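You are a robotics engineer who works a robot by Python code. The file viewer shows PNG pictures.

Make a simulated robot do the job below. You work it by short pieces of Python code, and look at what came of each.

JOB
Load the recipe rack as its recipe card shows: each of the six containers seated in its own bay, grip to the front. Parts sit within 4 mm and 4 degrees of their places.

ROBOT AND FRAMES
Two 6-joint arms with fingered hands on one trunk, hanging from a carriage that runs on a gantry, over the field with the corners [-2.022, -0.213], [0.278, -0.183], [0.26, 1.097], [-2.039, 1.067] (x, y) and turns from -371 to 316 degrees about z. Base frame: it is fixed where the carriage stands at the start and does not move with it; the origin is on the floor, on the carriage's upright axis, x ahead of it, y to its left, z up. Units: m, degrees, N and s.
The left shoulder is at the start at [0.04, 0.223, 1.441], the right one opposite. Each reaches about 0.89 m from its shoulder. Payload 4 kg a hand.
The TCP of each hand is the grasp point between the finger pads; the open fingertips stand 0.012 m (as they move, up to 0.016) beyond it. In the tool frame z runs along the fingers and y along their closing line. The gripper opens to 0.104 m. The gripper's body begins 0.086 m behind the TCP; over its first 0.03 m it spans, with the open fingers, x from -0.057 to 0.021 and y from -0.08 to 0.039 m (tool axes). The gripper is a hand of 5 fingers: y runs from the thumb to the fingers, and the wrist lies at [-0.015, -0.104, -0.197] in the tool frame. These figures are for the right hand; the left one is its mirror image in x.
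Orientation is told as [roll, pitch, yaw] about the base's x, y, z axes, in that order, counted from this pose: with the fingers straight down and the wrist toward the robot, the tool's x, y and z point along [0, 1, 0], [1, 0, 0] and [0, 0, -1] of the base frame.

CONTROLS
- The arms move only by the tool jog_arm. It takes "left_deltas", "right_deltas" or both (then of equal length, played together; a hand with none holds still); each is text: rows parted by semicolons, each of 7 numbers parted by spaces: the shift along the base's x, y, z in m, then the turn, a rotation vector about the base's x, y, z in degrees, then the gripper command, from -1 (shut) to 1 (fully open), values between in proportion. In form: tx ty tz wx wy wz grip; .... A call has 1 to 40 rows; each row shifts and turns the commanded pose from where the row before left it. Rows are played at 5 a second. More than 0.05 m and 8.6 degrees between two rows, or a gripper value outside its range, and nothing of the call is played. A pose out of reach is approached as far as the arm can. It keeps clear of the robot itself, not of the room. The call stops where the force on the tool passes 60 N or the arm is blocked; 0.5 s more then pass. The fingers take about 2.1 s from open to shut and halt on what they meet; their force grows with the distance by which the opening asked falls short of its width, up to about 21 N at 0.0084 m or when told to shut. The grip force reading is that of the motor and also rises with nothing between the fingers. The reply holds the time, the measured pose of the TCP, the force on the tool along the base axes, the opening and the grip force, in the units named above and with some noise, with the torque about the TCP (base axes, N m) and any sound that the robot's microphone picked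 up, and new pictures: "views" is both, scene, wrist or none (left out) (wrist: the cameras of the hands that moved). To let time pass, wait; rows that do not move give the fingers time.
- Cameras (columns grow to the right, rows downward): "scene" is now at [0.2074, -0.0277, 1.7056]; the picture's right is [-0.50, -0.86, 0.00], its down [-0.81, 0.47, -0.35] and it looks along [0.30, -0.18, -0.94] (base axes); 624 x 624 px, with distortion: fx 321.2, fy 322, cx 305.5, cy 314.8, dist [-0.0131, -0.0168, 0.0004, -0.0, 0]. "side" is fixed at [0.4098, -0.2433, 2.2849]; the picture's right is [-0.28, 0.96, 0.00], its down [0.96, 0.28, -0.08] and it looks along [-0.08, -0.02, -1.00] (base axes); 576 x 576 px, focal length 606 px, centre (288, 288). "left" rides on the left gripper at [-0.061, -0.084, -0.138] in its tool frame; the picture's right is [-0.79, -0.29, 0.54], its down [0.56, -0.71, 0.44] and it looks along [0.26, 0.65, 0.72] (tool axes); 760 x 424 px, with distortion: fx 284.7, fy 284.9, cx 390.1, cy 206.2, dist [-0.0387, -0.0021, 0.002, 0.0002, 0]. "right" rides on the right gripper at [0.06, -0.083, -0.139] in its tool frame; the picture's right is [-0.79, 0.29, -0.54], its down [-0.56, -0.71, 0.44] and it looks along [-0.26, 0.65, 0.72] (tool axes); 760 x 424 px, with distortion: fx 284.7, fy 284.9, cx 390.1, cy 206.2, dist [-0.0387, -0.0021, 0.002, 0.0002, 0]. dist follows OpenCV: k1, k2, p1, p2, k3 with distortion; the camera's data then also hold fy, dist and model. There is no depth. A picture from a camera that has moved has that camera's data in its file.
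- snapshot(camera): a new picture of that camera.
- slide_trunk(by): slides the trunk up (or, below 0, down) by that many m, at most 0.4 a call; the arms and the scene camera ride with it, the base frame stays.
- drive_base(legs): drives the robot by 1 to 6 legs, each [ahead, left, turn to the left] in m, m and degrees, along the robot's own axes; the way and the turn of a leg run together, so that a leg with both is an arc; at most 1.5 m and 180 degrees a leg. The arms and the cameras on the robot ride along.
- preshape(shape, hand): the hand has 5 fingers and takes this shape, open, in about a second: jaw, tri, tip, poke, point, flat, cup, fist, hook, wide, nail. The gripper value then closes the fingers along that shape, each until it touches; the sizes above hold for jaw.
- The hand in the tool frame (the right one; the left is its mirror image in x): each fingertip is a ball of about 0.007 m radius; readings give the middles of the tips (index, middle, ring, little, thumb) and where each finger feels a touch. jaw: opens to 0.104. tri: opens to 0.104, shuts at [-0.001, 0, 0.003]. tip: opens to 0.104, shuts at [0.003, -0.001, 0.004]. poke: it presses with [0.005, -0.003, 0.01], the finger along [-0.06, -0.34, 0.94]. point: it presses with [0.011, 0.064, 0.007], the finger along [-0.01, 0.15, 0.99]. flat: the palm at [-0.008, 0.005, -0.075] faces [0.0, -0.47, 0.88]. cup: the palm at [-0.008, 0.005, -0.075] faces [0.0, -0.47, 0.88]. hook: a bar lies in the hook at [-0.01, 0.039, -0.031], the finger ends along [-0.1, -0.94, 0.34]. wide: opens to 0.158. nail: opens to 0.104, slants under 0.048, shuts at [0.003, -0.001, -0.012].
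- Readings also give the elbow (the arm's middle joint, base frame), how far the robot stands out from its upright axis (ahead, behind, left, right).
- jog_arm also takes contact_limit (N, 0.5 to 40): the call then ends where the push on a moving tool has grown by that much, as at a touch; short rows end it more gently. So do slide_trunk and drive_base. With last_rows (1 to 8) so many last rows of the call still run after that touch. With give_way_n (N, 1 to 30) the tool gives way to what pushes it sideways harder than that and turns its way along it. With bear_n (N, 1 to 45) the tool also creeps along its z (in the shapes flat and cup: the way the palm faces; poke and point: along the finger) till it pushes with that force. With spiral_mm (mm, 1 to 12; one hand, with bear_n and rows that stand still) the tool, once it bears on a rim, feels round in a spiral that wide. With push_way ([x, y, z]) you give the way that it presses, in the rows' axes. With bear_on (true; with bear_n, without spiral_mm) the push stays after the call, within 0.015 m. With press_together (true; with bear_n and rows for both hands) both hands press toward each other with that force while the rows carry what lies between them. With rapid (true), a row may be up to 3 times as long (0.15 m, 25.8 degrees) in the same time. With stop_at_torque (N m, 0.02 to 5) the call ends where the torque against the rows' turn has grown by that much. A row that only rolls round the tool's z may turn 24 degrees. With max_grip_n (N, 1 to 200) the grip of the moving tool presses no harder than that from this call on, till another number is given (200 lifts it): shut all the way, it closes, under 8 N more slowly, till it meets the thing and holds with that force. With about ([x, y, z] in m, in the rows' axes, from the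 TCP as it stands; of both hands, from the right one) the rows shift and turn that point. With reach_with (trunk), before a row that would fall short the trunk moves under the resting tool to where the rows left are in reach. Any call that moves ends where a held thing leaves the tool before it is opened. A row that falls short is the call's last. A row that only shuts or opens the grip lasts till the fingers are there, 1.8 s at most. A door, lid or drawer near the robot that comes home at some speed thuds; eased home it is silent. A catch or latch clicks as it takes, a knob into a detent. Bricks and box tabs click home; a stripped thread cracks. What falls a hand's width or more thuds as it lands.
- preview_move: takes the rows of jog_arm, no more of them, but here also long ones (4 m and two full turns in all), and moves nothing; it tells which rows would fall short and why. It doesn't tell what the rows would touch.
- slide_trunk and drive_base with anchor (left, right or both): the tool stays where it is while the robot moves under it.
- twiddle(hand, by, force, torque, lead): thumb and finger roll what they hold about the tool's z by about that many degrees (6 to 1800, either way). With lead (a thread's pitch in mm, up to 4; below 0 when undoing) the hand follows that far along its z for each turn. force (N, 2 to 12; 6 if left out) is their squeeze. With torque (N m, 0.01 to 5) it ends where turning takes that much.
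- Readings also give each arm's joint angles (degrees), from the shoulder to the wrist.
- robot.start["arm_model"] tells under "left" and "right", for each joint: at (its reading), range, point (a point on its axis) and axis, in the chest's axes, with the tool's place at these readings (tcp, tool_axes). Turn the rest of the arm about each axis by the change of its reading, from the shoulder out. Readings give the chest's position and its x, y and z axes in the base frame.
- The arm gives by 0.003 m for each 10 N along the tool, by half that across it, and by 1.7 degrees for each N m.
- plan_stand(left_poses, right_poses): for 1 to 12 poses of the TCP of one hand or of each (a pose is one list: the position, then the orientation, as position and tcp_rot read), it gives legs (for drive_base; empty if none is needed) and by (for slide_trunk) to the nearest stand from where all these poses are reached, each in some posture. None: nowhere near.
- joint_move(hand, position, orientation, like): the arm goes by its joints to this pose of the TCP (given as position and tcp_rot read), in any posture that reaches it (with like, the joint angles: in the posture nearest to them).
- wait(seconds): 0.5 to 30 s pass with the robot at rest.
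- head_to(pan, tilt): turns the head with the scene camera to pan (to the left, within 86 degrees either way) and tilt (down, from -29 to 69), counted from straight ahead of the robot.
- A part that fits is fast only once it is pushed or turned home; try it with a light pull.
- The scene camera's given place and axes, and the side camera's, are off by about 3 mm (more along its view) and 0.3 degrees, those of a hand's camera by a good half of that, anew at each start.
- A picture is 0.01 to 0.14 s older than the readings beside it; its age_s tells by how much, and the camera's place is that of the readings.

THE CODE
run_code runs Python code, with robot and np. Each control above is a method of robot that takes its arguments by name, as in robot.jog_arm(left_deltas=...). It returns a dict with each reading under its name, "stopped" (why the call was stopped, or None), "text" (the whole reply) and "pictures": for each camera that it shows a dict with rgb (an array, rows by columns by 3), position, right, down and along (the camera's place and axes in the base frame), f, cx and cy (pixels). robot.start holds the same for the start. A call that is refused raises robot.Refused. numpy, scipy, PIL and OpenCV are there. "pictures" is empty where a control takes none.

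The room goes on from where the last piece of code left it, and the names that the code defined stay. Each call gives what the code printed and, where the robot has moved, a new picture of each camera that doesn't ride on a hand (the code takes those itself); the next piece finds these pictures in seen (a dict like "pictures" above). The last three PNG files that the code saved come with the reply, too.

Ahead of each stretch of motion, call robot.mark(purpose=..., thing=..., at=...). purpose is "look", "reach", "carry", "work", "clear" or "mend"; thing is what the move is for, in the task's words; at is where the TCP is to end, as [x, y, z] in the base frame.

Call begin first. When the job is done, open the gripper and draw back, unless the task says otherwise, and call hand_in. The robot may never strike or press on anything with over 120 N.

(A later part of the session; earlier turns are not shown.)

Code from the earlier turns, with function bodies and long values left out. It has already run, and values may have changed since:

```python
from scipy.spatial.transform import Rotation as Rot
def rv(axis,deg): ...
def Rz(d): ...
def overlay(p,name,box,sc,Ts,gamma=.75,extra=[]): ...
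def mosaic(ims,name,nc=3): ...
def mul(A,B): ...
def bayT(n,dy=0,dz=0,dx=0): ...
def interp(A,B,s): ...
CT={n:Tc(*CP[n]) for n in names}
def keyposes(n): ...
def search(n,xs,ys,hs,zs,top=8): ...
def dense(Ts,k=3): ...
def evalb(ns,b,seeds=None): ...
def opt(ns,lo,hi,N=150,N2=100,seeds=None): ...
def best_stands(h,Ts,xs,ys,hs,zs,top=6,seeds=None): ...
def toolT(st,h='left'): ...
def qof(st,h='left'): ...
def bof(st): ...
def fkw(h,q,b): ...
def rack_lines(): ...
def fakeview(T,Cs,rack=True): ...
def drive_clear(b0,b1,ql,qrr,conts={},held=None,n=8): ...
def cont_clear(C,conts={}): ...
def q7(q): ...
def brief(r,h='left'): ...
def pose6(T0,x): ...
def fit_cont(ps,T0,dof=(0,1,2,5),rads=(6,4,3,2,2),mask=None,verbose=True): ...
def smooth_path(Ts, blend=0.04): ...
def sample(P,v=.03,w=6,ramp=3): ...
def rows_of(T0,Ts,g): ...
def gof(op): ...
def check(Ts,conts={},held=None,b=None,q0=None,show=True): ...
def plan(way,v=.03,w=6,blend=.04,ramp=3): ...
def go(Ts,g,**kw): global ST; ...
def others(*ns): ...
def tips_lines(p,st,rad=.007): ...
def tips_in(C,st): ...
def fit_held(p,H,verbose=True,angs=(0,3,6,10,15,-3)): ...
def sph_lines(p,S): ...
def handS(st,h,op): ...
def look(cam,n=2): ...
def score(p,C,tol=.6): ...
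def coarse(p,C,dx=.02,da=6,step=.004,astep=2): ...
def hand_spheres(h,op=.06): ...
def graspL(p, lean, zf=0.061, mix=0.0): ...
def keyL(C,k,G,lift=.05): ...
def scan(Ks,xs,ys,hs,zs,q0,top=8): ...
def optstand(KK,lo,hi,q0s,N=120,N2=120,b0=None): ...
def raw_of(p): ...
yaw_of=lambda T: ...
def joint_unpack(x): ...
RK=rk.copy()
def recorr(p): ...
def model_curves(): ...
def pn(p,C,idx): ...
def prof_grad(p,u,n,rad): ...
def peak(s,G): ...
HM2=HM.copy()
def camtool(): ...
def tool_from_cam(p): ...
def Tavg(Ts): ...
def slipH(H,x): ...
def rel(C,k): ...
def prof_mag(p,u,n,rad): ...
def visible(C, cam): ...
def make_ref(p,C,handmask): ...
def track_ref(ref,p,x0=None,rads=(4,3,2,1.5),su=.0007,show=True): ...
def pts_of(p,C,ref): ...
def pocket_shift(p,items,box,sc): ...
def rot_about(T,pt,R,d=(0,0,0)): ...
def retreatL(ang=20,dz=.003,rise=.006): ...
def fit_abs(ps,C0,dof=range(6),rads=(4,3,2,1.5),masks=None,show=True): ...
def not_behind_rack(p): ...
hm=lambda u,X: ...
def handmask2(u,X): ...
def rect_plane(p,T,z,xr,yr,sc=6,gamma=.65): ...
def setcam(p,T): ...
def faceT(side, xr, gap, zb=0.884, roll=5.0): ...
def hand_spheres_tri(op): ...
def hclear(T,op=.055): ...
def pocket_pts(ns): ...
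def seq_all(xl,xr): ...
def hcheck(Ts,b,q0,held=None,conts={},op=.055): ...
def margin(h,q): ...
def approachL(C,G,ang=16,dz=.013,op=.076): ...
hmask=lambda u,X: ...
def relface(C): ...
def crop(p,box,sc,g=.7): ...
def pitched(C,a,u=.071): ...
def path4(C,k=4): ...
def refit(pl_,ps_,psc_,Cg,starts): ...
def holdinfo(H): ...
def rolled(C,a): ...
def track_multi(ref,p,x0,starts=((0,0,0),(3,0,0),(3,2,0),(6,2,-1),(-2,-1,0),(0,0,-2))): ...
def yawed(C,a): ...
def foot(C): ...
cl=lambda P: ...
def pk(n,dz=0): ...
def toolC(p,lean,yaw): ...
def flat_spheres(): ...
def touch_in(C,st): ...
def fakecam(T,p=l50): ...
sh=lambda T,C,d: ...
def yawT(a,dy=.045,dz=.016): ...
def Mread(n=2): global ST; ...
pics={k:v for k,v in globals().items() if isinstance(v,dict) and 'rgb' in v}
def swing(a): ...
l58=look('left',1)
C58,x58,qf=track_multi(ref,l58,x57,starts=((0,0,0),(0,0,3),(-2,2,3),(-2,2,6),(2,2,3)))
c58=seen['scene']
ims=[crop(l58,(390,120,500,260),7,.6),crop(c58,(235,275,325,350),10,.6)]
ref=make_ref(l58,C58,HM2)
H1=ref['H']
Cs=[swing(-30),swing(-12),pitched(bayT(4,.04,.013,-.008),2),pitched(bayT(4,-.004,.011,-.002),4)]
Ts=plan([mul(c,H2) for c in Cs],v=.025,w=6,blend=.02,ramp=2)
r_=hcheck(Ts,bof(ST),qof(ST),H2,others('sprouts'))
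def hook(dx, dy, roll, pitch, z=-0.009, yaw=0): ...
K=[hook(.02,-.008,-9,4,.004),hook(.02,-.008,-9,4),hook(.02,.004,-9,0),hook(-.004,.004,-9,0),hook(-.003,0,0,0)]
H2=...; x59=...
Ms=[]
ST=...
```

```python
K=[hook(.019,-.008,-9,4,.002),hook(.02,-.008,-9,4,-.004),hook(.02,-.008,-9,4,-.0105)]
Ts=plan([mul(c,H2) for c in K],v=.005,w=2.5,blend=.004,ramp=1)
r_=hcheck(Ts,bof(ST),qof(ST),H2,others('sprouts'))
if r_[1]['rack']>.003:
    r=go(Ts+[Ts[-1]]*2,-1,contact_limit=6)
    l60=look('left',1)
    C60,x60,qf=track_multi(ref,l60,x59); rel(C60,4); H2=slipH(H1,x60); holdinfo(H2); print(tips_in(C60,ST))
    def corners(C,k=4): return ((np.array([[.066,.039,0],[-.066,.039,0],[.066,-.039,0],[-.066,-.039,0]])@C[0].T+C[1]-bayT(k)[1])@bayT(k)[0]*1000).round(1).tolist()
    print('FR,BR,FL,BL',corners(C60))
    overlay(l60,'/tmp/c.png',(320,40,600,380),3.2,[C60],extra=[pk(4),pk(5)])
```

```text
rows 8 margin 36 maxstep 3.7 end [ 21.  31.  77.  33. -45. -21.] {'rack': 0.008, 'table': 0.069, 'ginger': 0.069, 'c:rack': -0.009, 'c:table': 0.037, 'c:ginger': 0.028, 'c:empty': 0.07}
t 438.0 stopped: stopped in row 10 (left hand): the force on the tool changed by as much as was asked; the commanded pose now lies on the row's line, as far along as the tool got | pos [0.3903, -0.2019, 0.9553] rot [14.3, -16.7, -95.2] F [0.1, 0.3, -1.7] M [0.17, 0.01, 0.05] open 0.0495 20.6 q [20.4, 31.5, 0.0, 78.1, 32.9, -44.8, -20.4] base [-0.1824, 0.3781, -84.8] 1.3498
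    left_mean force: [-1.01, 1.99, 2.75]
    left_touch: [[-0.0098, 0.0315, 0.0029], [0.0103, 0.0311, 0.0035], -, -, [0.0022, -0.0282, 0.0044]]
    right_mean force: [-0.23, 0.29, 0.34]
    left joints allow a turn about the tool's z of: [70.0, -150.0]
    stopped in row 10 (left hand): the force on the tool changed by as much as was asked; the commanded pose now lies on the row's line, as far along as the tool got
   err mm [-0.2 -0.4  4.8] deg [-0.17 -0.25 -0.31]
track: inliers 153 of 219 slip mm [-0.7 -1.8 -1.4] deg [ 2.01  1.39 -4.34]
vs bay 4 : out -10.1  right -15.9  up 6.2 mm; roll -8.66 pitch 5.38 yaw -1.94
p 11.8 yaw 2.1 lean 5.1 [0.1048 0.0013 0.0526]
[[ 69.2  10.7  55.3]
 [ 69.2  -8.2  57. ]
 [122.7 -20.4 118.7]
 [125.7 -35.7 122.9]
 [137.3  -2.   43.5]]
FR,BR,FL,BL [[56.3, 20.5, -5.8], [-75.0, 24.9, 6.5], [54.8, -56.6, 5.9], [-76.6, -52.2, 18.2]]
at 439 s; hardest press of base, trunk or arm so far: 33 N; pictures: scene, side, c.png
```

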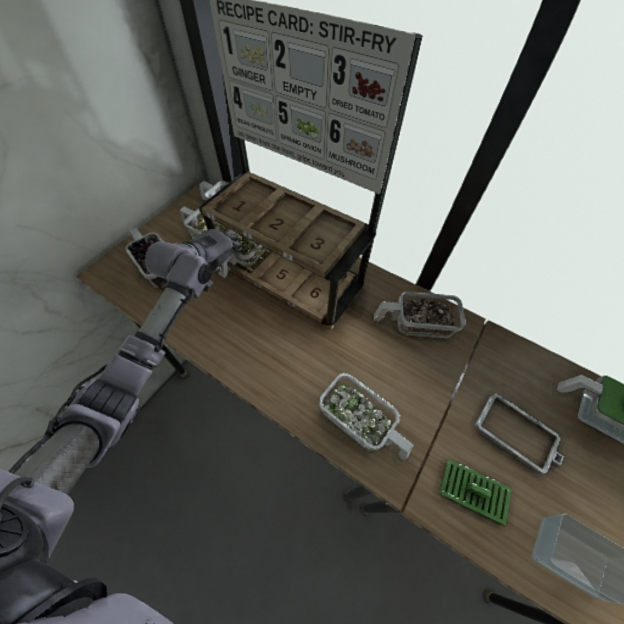

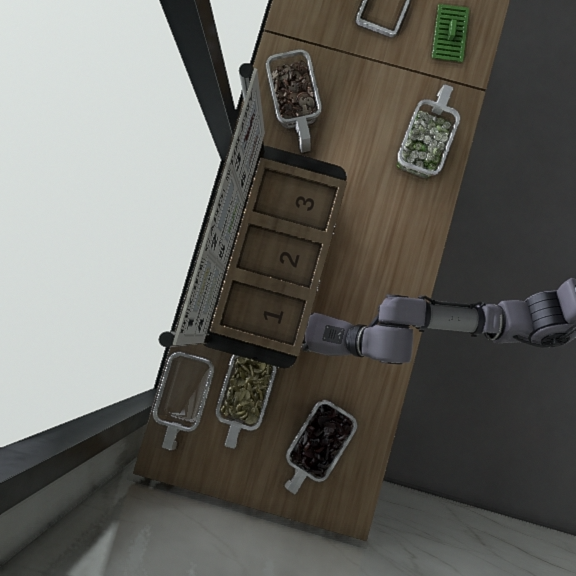

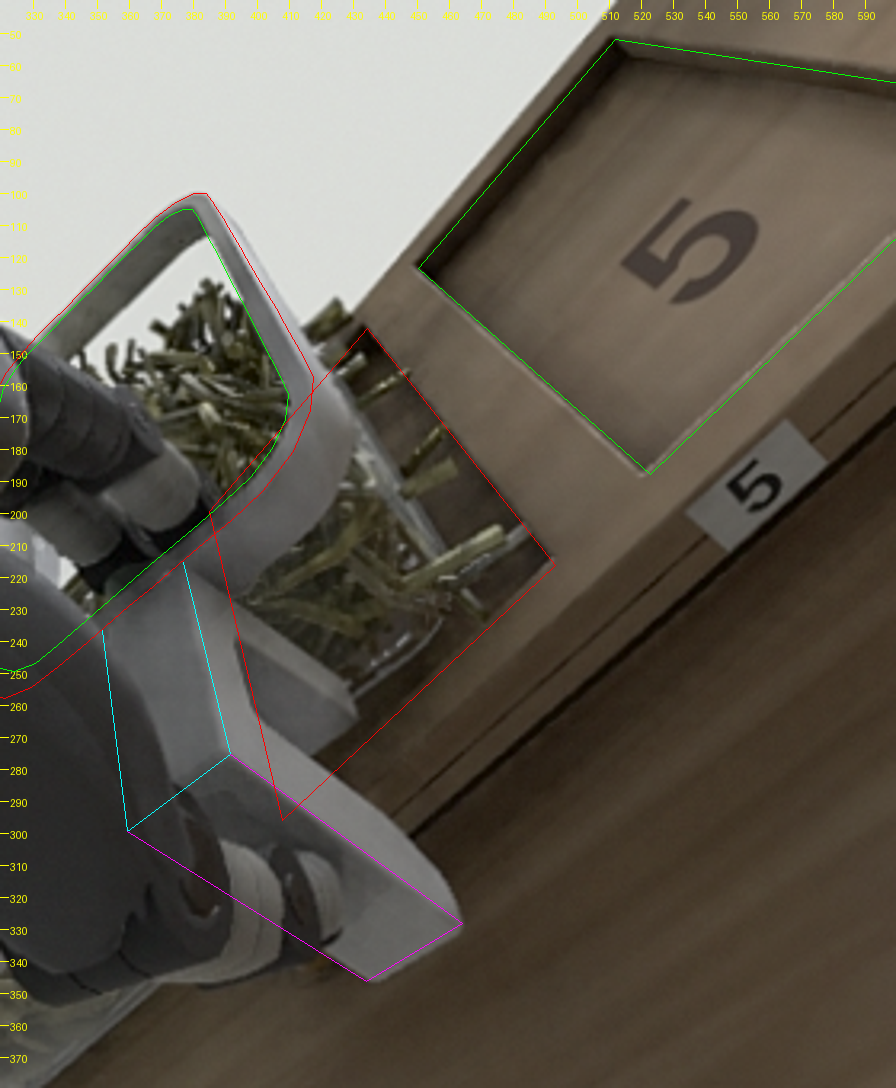

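```python
K=[hook(.021,-.001,-9,4,-.0075),hook(.021,.003,-9,2,-.008),hook(.021,.003,-9,-1,-.008,.5)]
Ts=plan([mul(c,H2) for c in K],v=.004,w=1.5,blend=.003,ramp=1)
r_=hcheck(Ts,bof(ST),qof(ST),H2,others('sprouts'))
if r_[1]['rack']>.003:
    r=go(Ts+[Ts[-1]]*2,-1,contact_limit=12)
    l61=look('left',1)
    C61,x61,qf=track_multi(ref,l61,x60); rel(C61,4); H2=slipH(H1,x61); holdinfo(H2); print(tips_in(C61,ST))
    print('FR,BR,FL,BL',corners(C61))
    overlay(l61,'/tmp/c.png',(370,90,530,290),5.5,[C61],extra=[pk(4),pk(5)])
```

```text
rows 7 margin 36 maxstep 1.8 end [ 23.  30.  78.  27. -53. -18.] {'rack': 0.012, 'table': 0.074, 'ginger': 0.07, 'c:rack': -0.009, 'c:table': 0.036, 'c:ginger': 0.026, 'c:empty': 0.071}
t 445.1 stopped: None | pos [0.3907, -0.1976, 0.9571] rot [14.5, -11.5, -92.5] F [0.3, -2.8, 0.9] M [-0.21, 0.03, 0.13] open 0.0493 21.2 q [22.4, 30.2, 0.0, 78.2, 27.0, -51.7, -16.8] base [-0.1824, 0.3781, -84.8] 1.3499
    left_mean force: [0.07, -3.28, 0.41]
    left_touch: [[-0.0094, 0.0314, 0.0032], [0.01, 0.031, 0.0029], -, -, [0.0007, -0.0275, 0.005]]
    right_mean force: [-0.07, 0.28, 0.14]
    left joints allow a turn about the tool's z of: [70.0, -130.0]
   err mm [ 0.3 -2.7 -0.4] deg [-1.21 -0.11  0.17]
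track: inliers 148 of 219 slip mm [-1.  -0.8 -2.2] deg [ 3.37  4.27 -2.41]
vs bay 4 : out -2.2  right -23.5  up 3.0 mm; roll -7.76 pitch 3.39 yaw 2.14
p 8.7 yaw 4.2 lean 6.2 [0.1051 0.0004 0.0534]
[[ 67.9  12.   54.2]
 [ 67.2  -6.9  56.3]
 [117.2 -19.1 121. ]
 [119.4 -34.4 125.8]
 [135.2  -1.4  45.5]]
FR,BR,FL,BL [[61.9, 17.6, -6.1], [-69.8, 12.7, 1.7], [65.4, -59.6, 4.4], [-66.3, -64.5, 12.2]]
at 446 s; hardest press of base, trunk or arm so far: 33 N; pictures: scene, side, c.png
```

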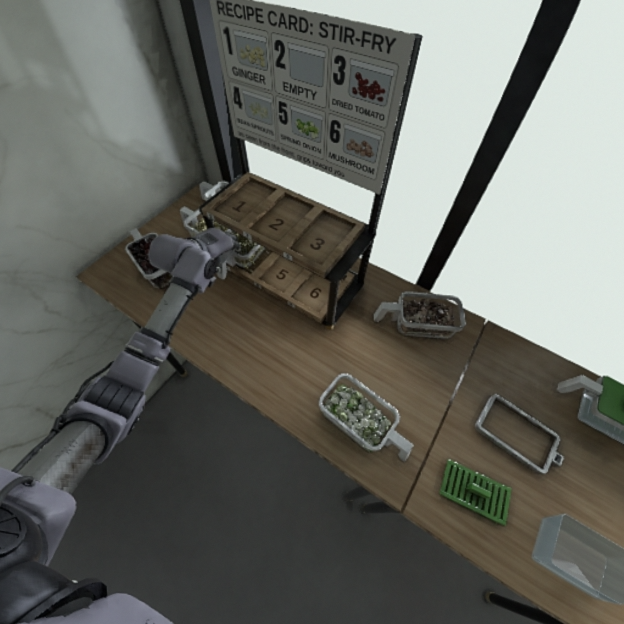

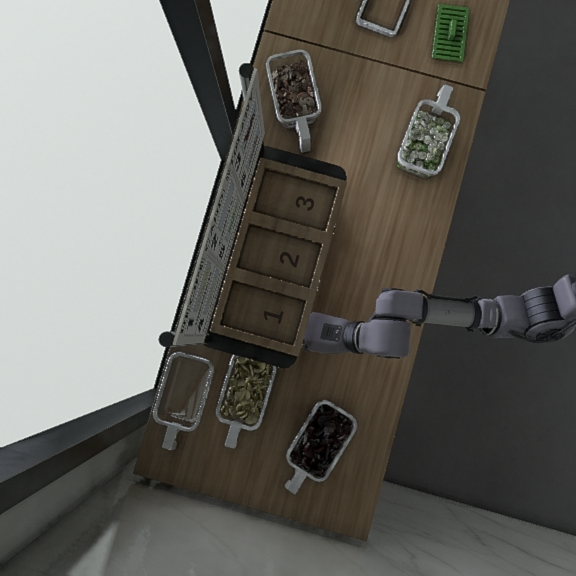

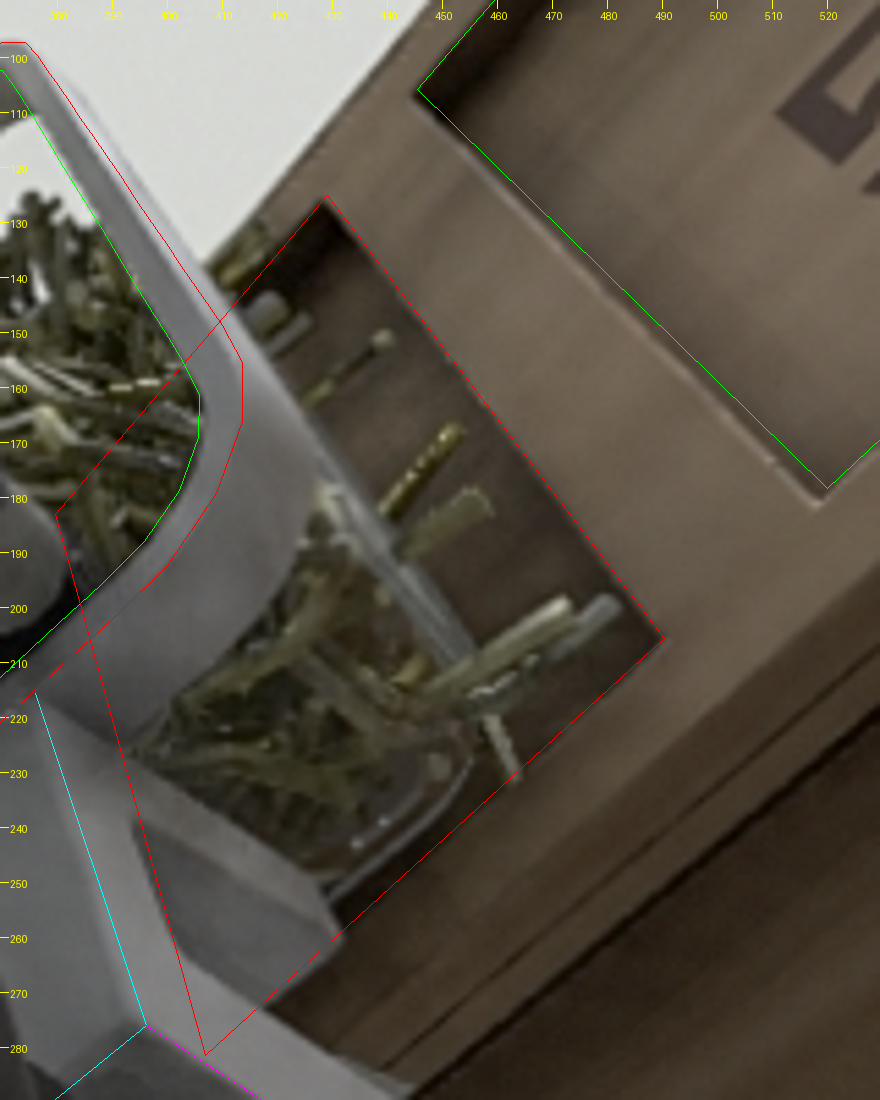

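```python
T=toolT(ST); B=rot_about(T,T[1],Rz(-1.0),Rz(RK[2])@[-.001,.0075,-.001])
Ts=[interp(T,B,s) for s in (.25,.5,.75,1)]
r=go(Ts+[Ts[-1]]*3,-1,contact_limit=12)
l62=look('left',1)
C62,x62,qf=track_multi(ref,l62,x61,starts=((0,0,0),(0,-2,0),(2,1,0),(0,-2,-2))); rel(C62,4); H2=slipH(H1,x62); holdinfo(H2); print(tips_in(C62,ST))
print('FR,BR,FL,BL',corners(C62))
overlay(l62,'/tmp/c.png',(370,90,530,290),5.5,[C62],extra=[pk(4),pk(5)])
```

```text
t 451.8 stopped: None | pos [0.3898, -0.1903, 0.9579] rot [14.5, -11.2, -93.5] F [1.2, -5.0, 0.1] M [-0.12, 0.02, 0.17] open 0.0491 21.1 q [21.1, 31.1, 0.0, 79.8, 28.4, -52.3, -17.2] base [-0.1824, 0.3781, -84.8] 1.35
    left_mean force: [1.39, -5.39, 0.35]
    left_touch: [[-0.0093, 0.0319, 0.0041], [0.0104, 0.0311, 0.003], -, -, [0.0003, -0.0276, 0.0042]]
    right_mean force: [0.21, -0.12, 0.07]
    left joints allow a turn about the tool's z of: [70.0, -140.0]
   err mm [ 0.2 -0.2  1.8] deg [ 0.3  -0.02 -0.  ]
track: inliers 160 of 219 slip mm [-1.1 -1.  -2.3] deg [ 2.29  4.83 -2.46]
vs bay 4 : out 5.6  right -21.3  up 4.2 mm; roll -8.83 pitch 3.45 yaw 1.08
p 8.3 yaw 3.9 lean 5.1 [0.1051 0.0006 0.0535]
[[ 67.1  11.6  54. ]
 [ 66.5  -7.3  55.8]
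 [115.9 -20.7 120.5]
 [118.2 -36.1 125. ]
 [134.5  -1.6  45.5]]
FR,BR,FL,BL [[70.4, 18.5, -5.8], [-61.3, 16.0, 2.2], [72.6, -58.6, 6.2], [-59.2, -61.0, 14.1]]
at 453 s; hardest press of base, trunk or arm so far: 33 N; pictures: scene, side, c.png
```

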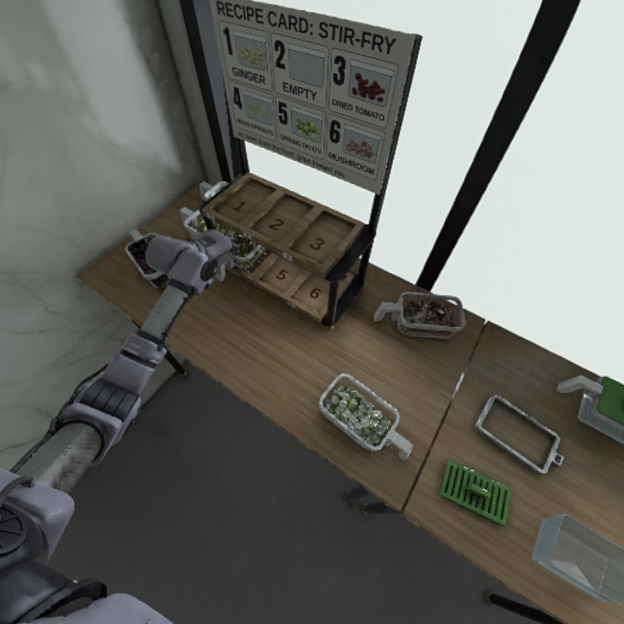

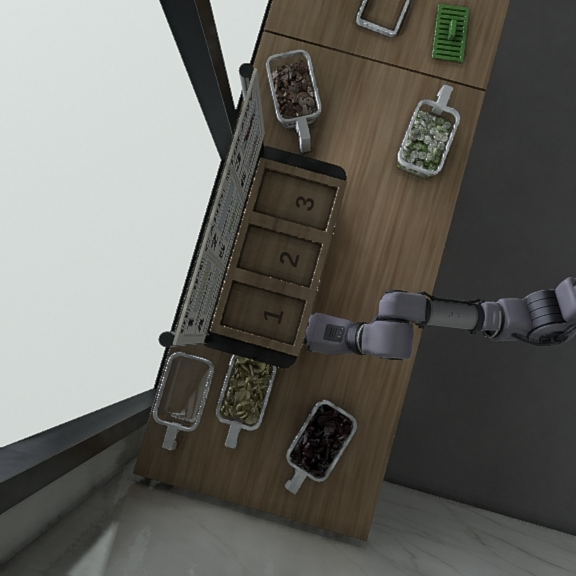

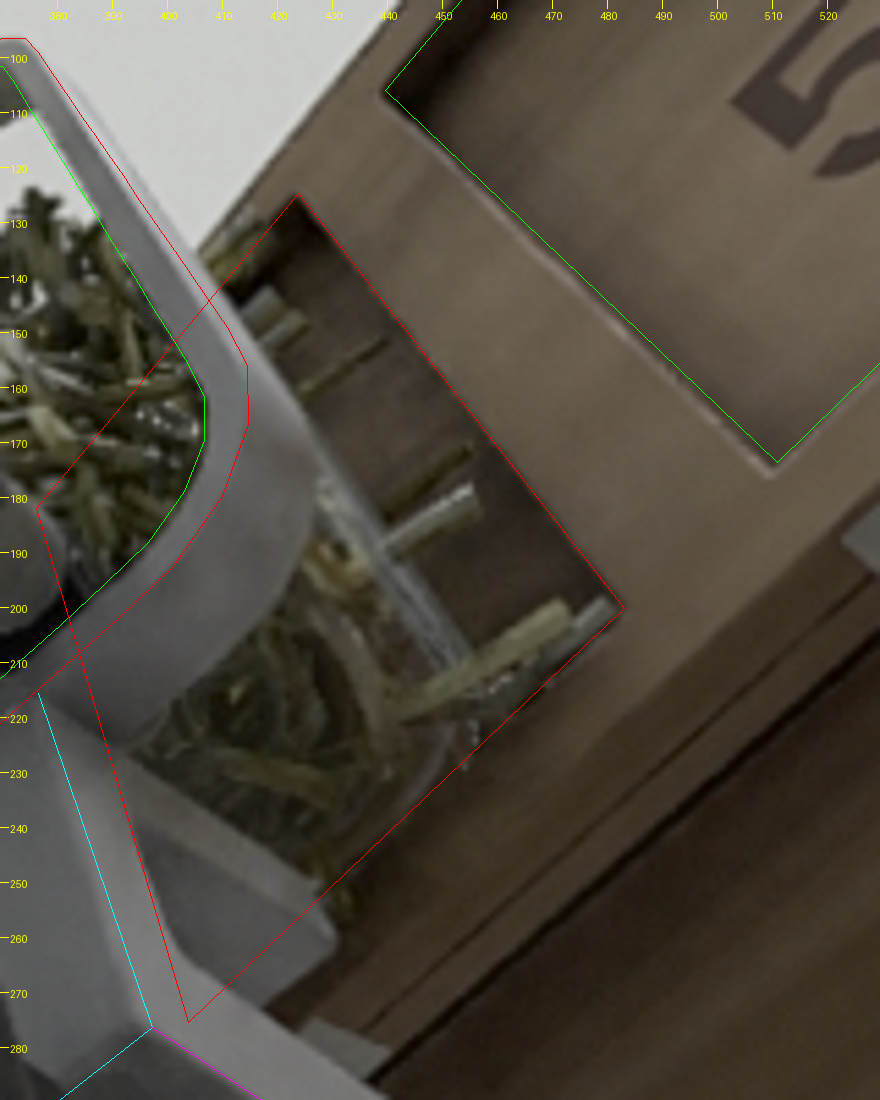

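```python
K=[hook(.021,.003,-9,-1,-.007,.5),hook(.012,.003,-9,-1.5,-.007,-.5),hook(-.004,.003,-9,-1.5,-.007,-2)]
Ts=plan([mul(c,H2) for c in K],v=.004,w=1.5,blend=.002,ramp=1)
r_=hcheck(Ts,bof(ST),qof(ST),H2,others('sprouts'))
if r_[1]['rack']>.003:
    r=go(Ts+[Ts[-1]]*3,-1,contact_limit=14)
    l63=look('left',1)
    C63,x63,qf=track_multi(ref,l63,x62,starts=((0,0,0),(0,0,3),(3,0,2),(3,1,5),(-3,0,2))); rel(C63,4); H2=slipH(H1,x63); holdinfo(H2); print(tips_in(C63,ST))
    print('FR,BR,FL,BL',corners(C63))
    overlay(l63,'/tmp/c.png',(360,80,530,290),5.2,[C63],extra=[pk(4),pk(5)])
```

```text
rows 10 margin 43 maxstep 1.8 end [ 25.  28.  79.  27. -60. -21.] {'rack': 0.004, 'ginger': 0.071, 'c:rack': -0.009, 'c:table': 0.036, 'c:ginger': 0.026, 'c:empty': 0.071}
t 459.7 stopped: None | pos [0.3733, -0.1942, 0.9639] rot [14.8, -6.2, -95.9] F [6.1, 3.0, 8.6] M [-0.04, -0.03, 0.44] open 0.0491 21.0 q [24.6, 28.4, 0.0, 79.6, 26.2, -60.1, -20.3] base [-0.1824, 0.3781, -84.8] 1.3503
    left_mean force: [6.79, 3.5, 9.3]
    left_touch: [[-0.0099, 0.0313, 0.0041], [0.0102, 0.0287, 0.0032], -, -, [0.0013, -0.0289, 0.004]]
    right_mean force: [0.3, -0.49, -0.09]
    left joints allow a turn about the tool's z of: [60.0, -130.0]
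   err mm [5.7 2.6 4. ] deg [-0.2  -0.69  0.53]
track: inliers 139 of 219 slip mm [ 0.4 -2.  -1.7] deg [-7.3   7.31  1.52]
vs bay 4 : out 3.0  right -14.5  up 9.0 mm; roll -19.42 pitch 1.75 yaw 1.41
p 6.8 yaw 6.1 lean -4.8 [0.1036 0.0012 0.0531]
[[ 68.6  13.1  54.9]
 [ 68.6  -5.2  54.1]
 [112.3 -33.  116.7]
 [113.4 -49.1 118.6]
 [135.5  -2.7  47. ]]
FR,BR,FL,BL [[67.6, 23.9, -6.0], [-64.3, 20.6, -1.9], [70.2, -49.6, 20.0], [-61.7, -52.9, 24.0]]
at 461 s; hardest press of base, trunk or arm so far: 33 N; pictures: scene, side, c.png
```

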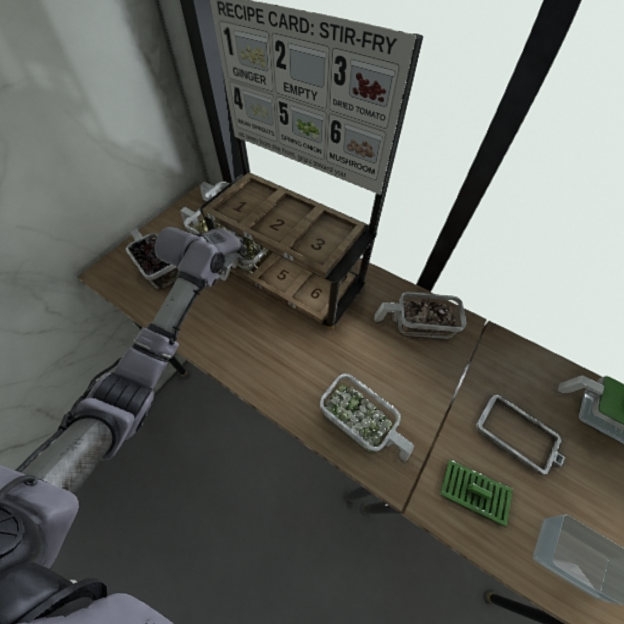

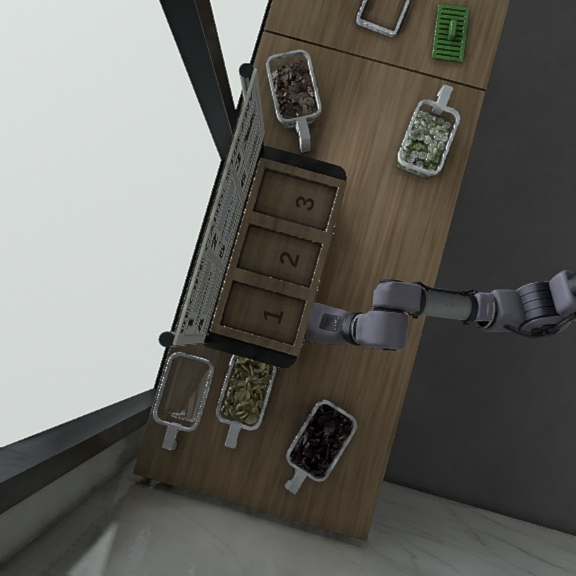

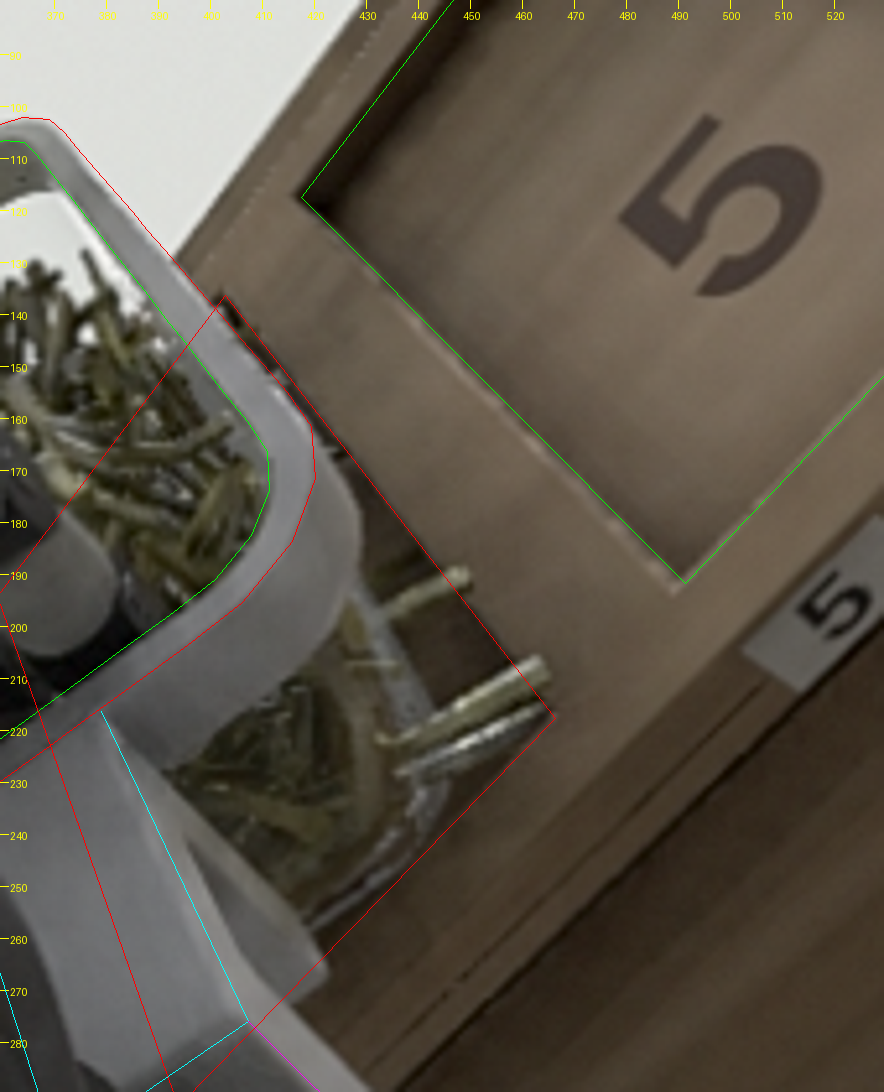

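```python
K=[hook(.019,.001,-16,2,-.004,1),hook(.02,.0,-8,2,-.003,.5)]
Ts=plan([mul(c,H2) for c in K],v=.005,w=2.5,blend=.002,ramp=1)
r_=hcheck(Ts,bof(ST),qof(ST),H2,others('sprouts')); print([hclear(T) for T in Ts])
if r_[1]['rack']>.001:
    r=go(Ts+[Ts[-1]]*2,-1,contact_limit=20)
    l64=look('left',1)
    C64,x64,qf=track_multi(ref,l64,x63,starts=((0,0,0),(3,0,-2),(6,-1,-3),(-3,0,-2))); rel(C64,4); H2=slipH(H1,x64); holdinfo(H2); print(tips_in(C64,ST))
    print('FR,BR,FL,BL',corners(C64))
    overlay(l64,'/tmp/c.png',(340,80,530,360),4,[C64],extra=[pk(4),pk(5)])
```

```text
rows 6 margin 48 maxstep 3.7 end [ 29.  34.  71.  44. -60. -25.] {'rack': 0.003, 'ginger': 0.072, 'c:rack': -0.005, 'c:table': 0.042, 'c:ginger': 0.027, 'c:empty': 0.071}
[(0.003, -26), (0.004, -26), (0.004, -26), (0.005, -26), (0.006, -26), (0.005, -17)]
t 466.6 stopped: None | pos [0.3855, -0.1963, 0.9566] rot [3.0, -7.7, -96.0] F [1.9, 1.5, 5.8] M [0.07, -0.03, 0.22] open 0.0491 21.7 q [29.0, 33.5, 0.0, 70.6, 44.6, -60.0, -25.2] base [-0.1824, 0.3781, -84.8] 1.3493
    left_mean force: [1.69, 0.93, 4.95]
    left_touch: [[-0.0089, 0.0325, 0.0045], [0.0105, 0.0297, 0.0033], -, -, [0.0015, -0.029, 0.0034]]
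    right_mean force: [0.14, 0.28, 0.18]
    left joints allow a turn about the tool's z of: [40.0, -130.0]
   err mm [-4.9 -0.2 -3.9] deg [ 0.19  0.34 -0.32]
track: inliers 139 of 219 slip mm [ 0.3 -2.2 -1.8] deg [-7.81  8.19  1.35]
vs bay 4 : out 0.2  right -16.3  up 2.3 mm; roll -8.22 pitch 2.67 yaw -0.15
p 6.0 yaw 5.9 lean -5.4 [0.1038 0.0014 0.0532]
[[ 67.7  15.9  53.3]
 [ 67.7  -2.4  52.3]
 [110.5 -30.7 115.4]
 [111.6 -46.7 117.1]
 [134.8   0.5  46.5]]
FR,BR,FL,BL [[66.0, 22.1, -6.3], [-65.9, 22.4, -0.2], [66.3, -55.1, 4.8], [-65.5, -54.8, 11.0]]
at 467 s; hardest press of base, trunk or arm so far: 33 N; pictures: scene, side, c.png
```

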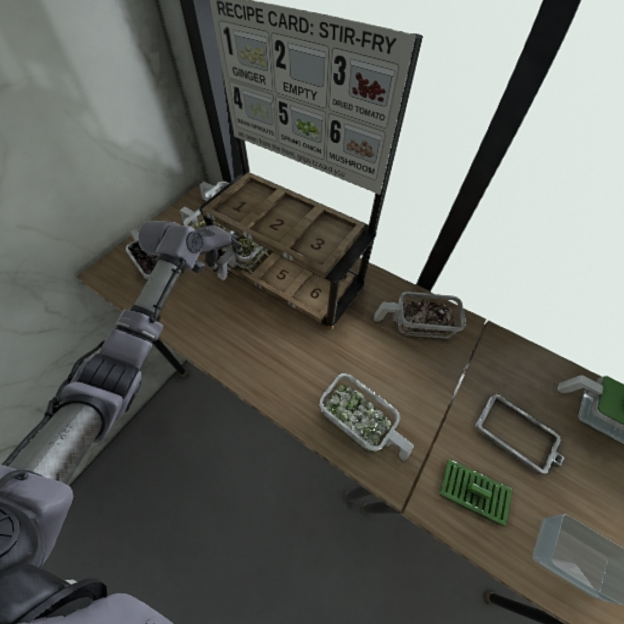

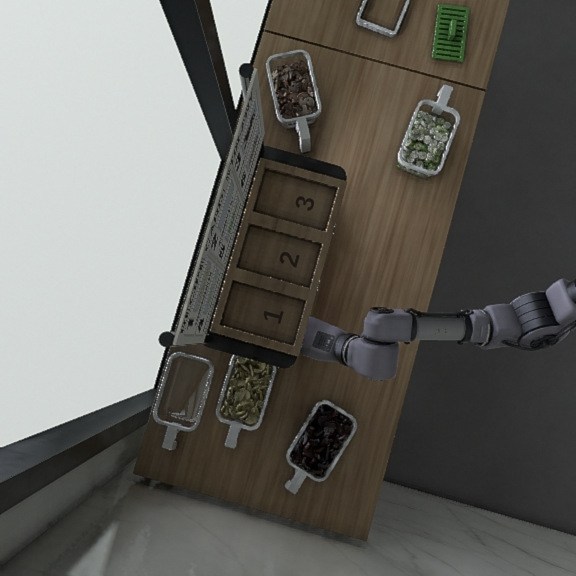

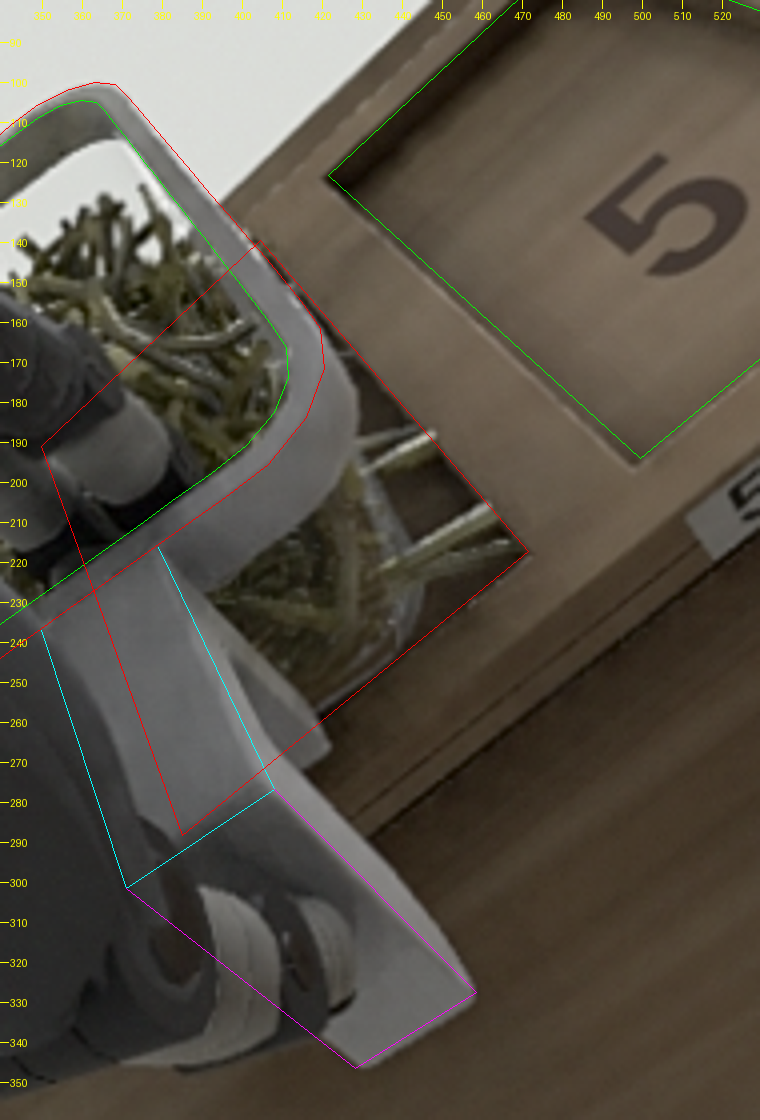

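```python
off=np.array([.003,0.0,.003])   # the commanded pose lies this much beyond the measured one
K=[hook(.02,.001,-7,5,.002),pitched(bayT(4,.002,.008,.006),6),pitched(bayT(4,.001,.006,0),6)]
Ts=plan([mul(c,H2) for c in K],v=.007,w=3,blend=.003,ramp=1)
r_=hcheck(Ts,bof(ST),qof(ST),H2,others('sprouts')); print([hclear(T) for T in Ts])
```

```text
rows 6 margin 46 maxstep 3.5 end [ 27.  37.  71.  57. -58. -25.] {'rack': 0.005, 'ginger': 0.073, 'c:rack': -0.004, 'c:table': 0.043, 'c:ginger': 0.028, 'c:empty': 0.073}
[(0.008, -17), (0.005, -17), (0.005, -17), (0.005, -17), (0.007, -17), (0.009, -17)]
at 467 s; hardest press of base, trunk or arm so far: 33 N; pictures: none, as the robot has not moved
```

```python
r=go(Ts+[Ts[-1]]*2,-1,contact_limit=12)
l65=look('left',1)
C65,x65,qf=track_multi(ref,l65,x64,starts=((0,0,0),(2,-1,-2),(4,-2,-3),(0,-2,-3))); rel(C65,4); H2=slipH(H1,x65); holdinfo(H2); print(tips_in(C65,ST))
print('FR,BR,FL,BL',corners(C65))
c65=look('scene',1)
mosaic([overlay(l65,'/tmp/a.png',(360,90,530,290),5,[],extra=[pk(4),pk(5)]),crop(c65,(215,225,295,295),12,.6)],'/tmp/c.png',2)
```

```text
t 473.4 stopped: None | pos [0.378, -0.1927, 0.9613] rot [-5.0, -11.7, -95.4] F [3.2, -0.9, -0.7] M [0.07, -0.11, 0.32] open 0.0492 20.8 q [27.3, 37.0, 0.0, 70.6, 57.2, -58.2, -25.8] base [-0.1824, 0.3781, -84.8] 1.3493
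    left_mean force: [3.08, -1.07, -0.79]
    left_touch: [[-0.0086, 0.032, 0.0042], [0.0094, 0.0299, 0.0029], -, -, [0.0006, -0.0284, 0.004]]
    right_mean force: [-0.07, 0.24, -0.19]
    left joints allow a turn about the tool's z of: [30.0, -130.0]
   err mm [-0.3 -0.7 -1.2] deg [ 0.23  0.14 -0.22]
track: inliers 104 of 219 slip mm [ 1.9 -0.5  2.6] deg [-13.65   6.93   2.9 ]
vs bay 4 : out 6.1  right -6.2  up 13.1 mm; roll -5.80 pitch 4.53 yaw 0.94
p 7.8 yaw 6.2 lean -11.2 [0.1028 0.0007 0.0485]
[[ 64.7  14.4  51.9]
 [ 64.4  -3.7  49.1]
 [107.9 -39.2 107.8]
 [108.7 -55.4 107.8]
 [131.4  -1.5  41.9]]
FR,BR,FL,BL [[70.9, 33.7, 4.0], [-60.7, 31.5, 14.4], [72.8, -43.9, 11.8], [-58.8, -46.1, 22.2]]
at 476 s; hardest press of base, trunk or arm so far: 33 N; pictures: scene, side, a.png, c.png
```

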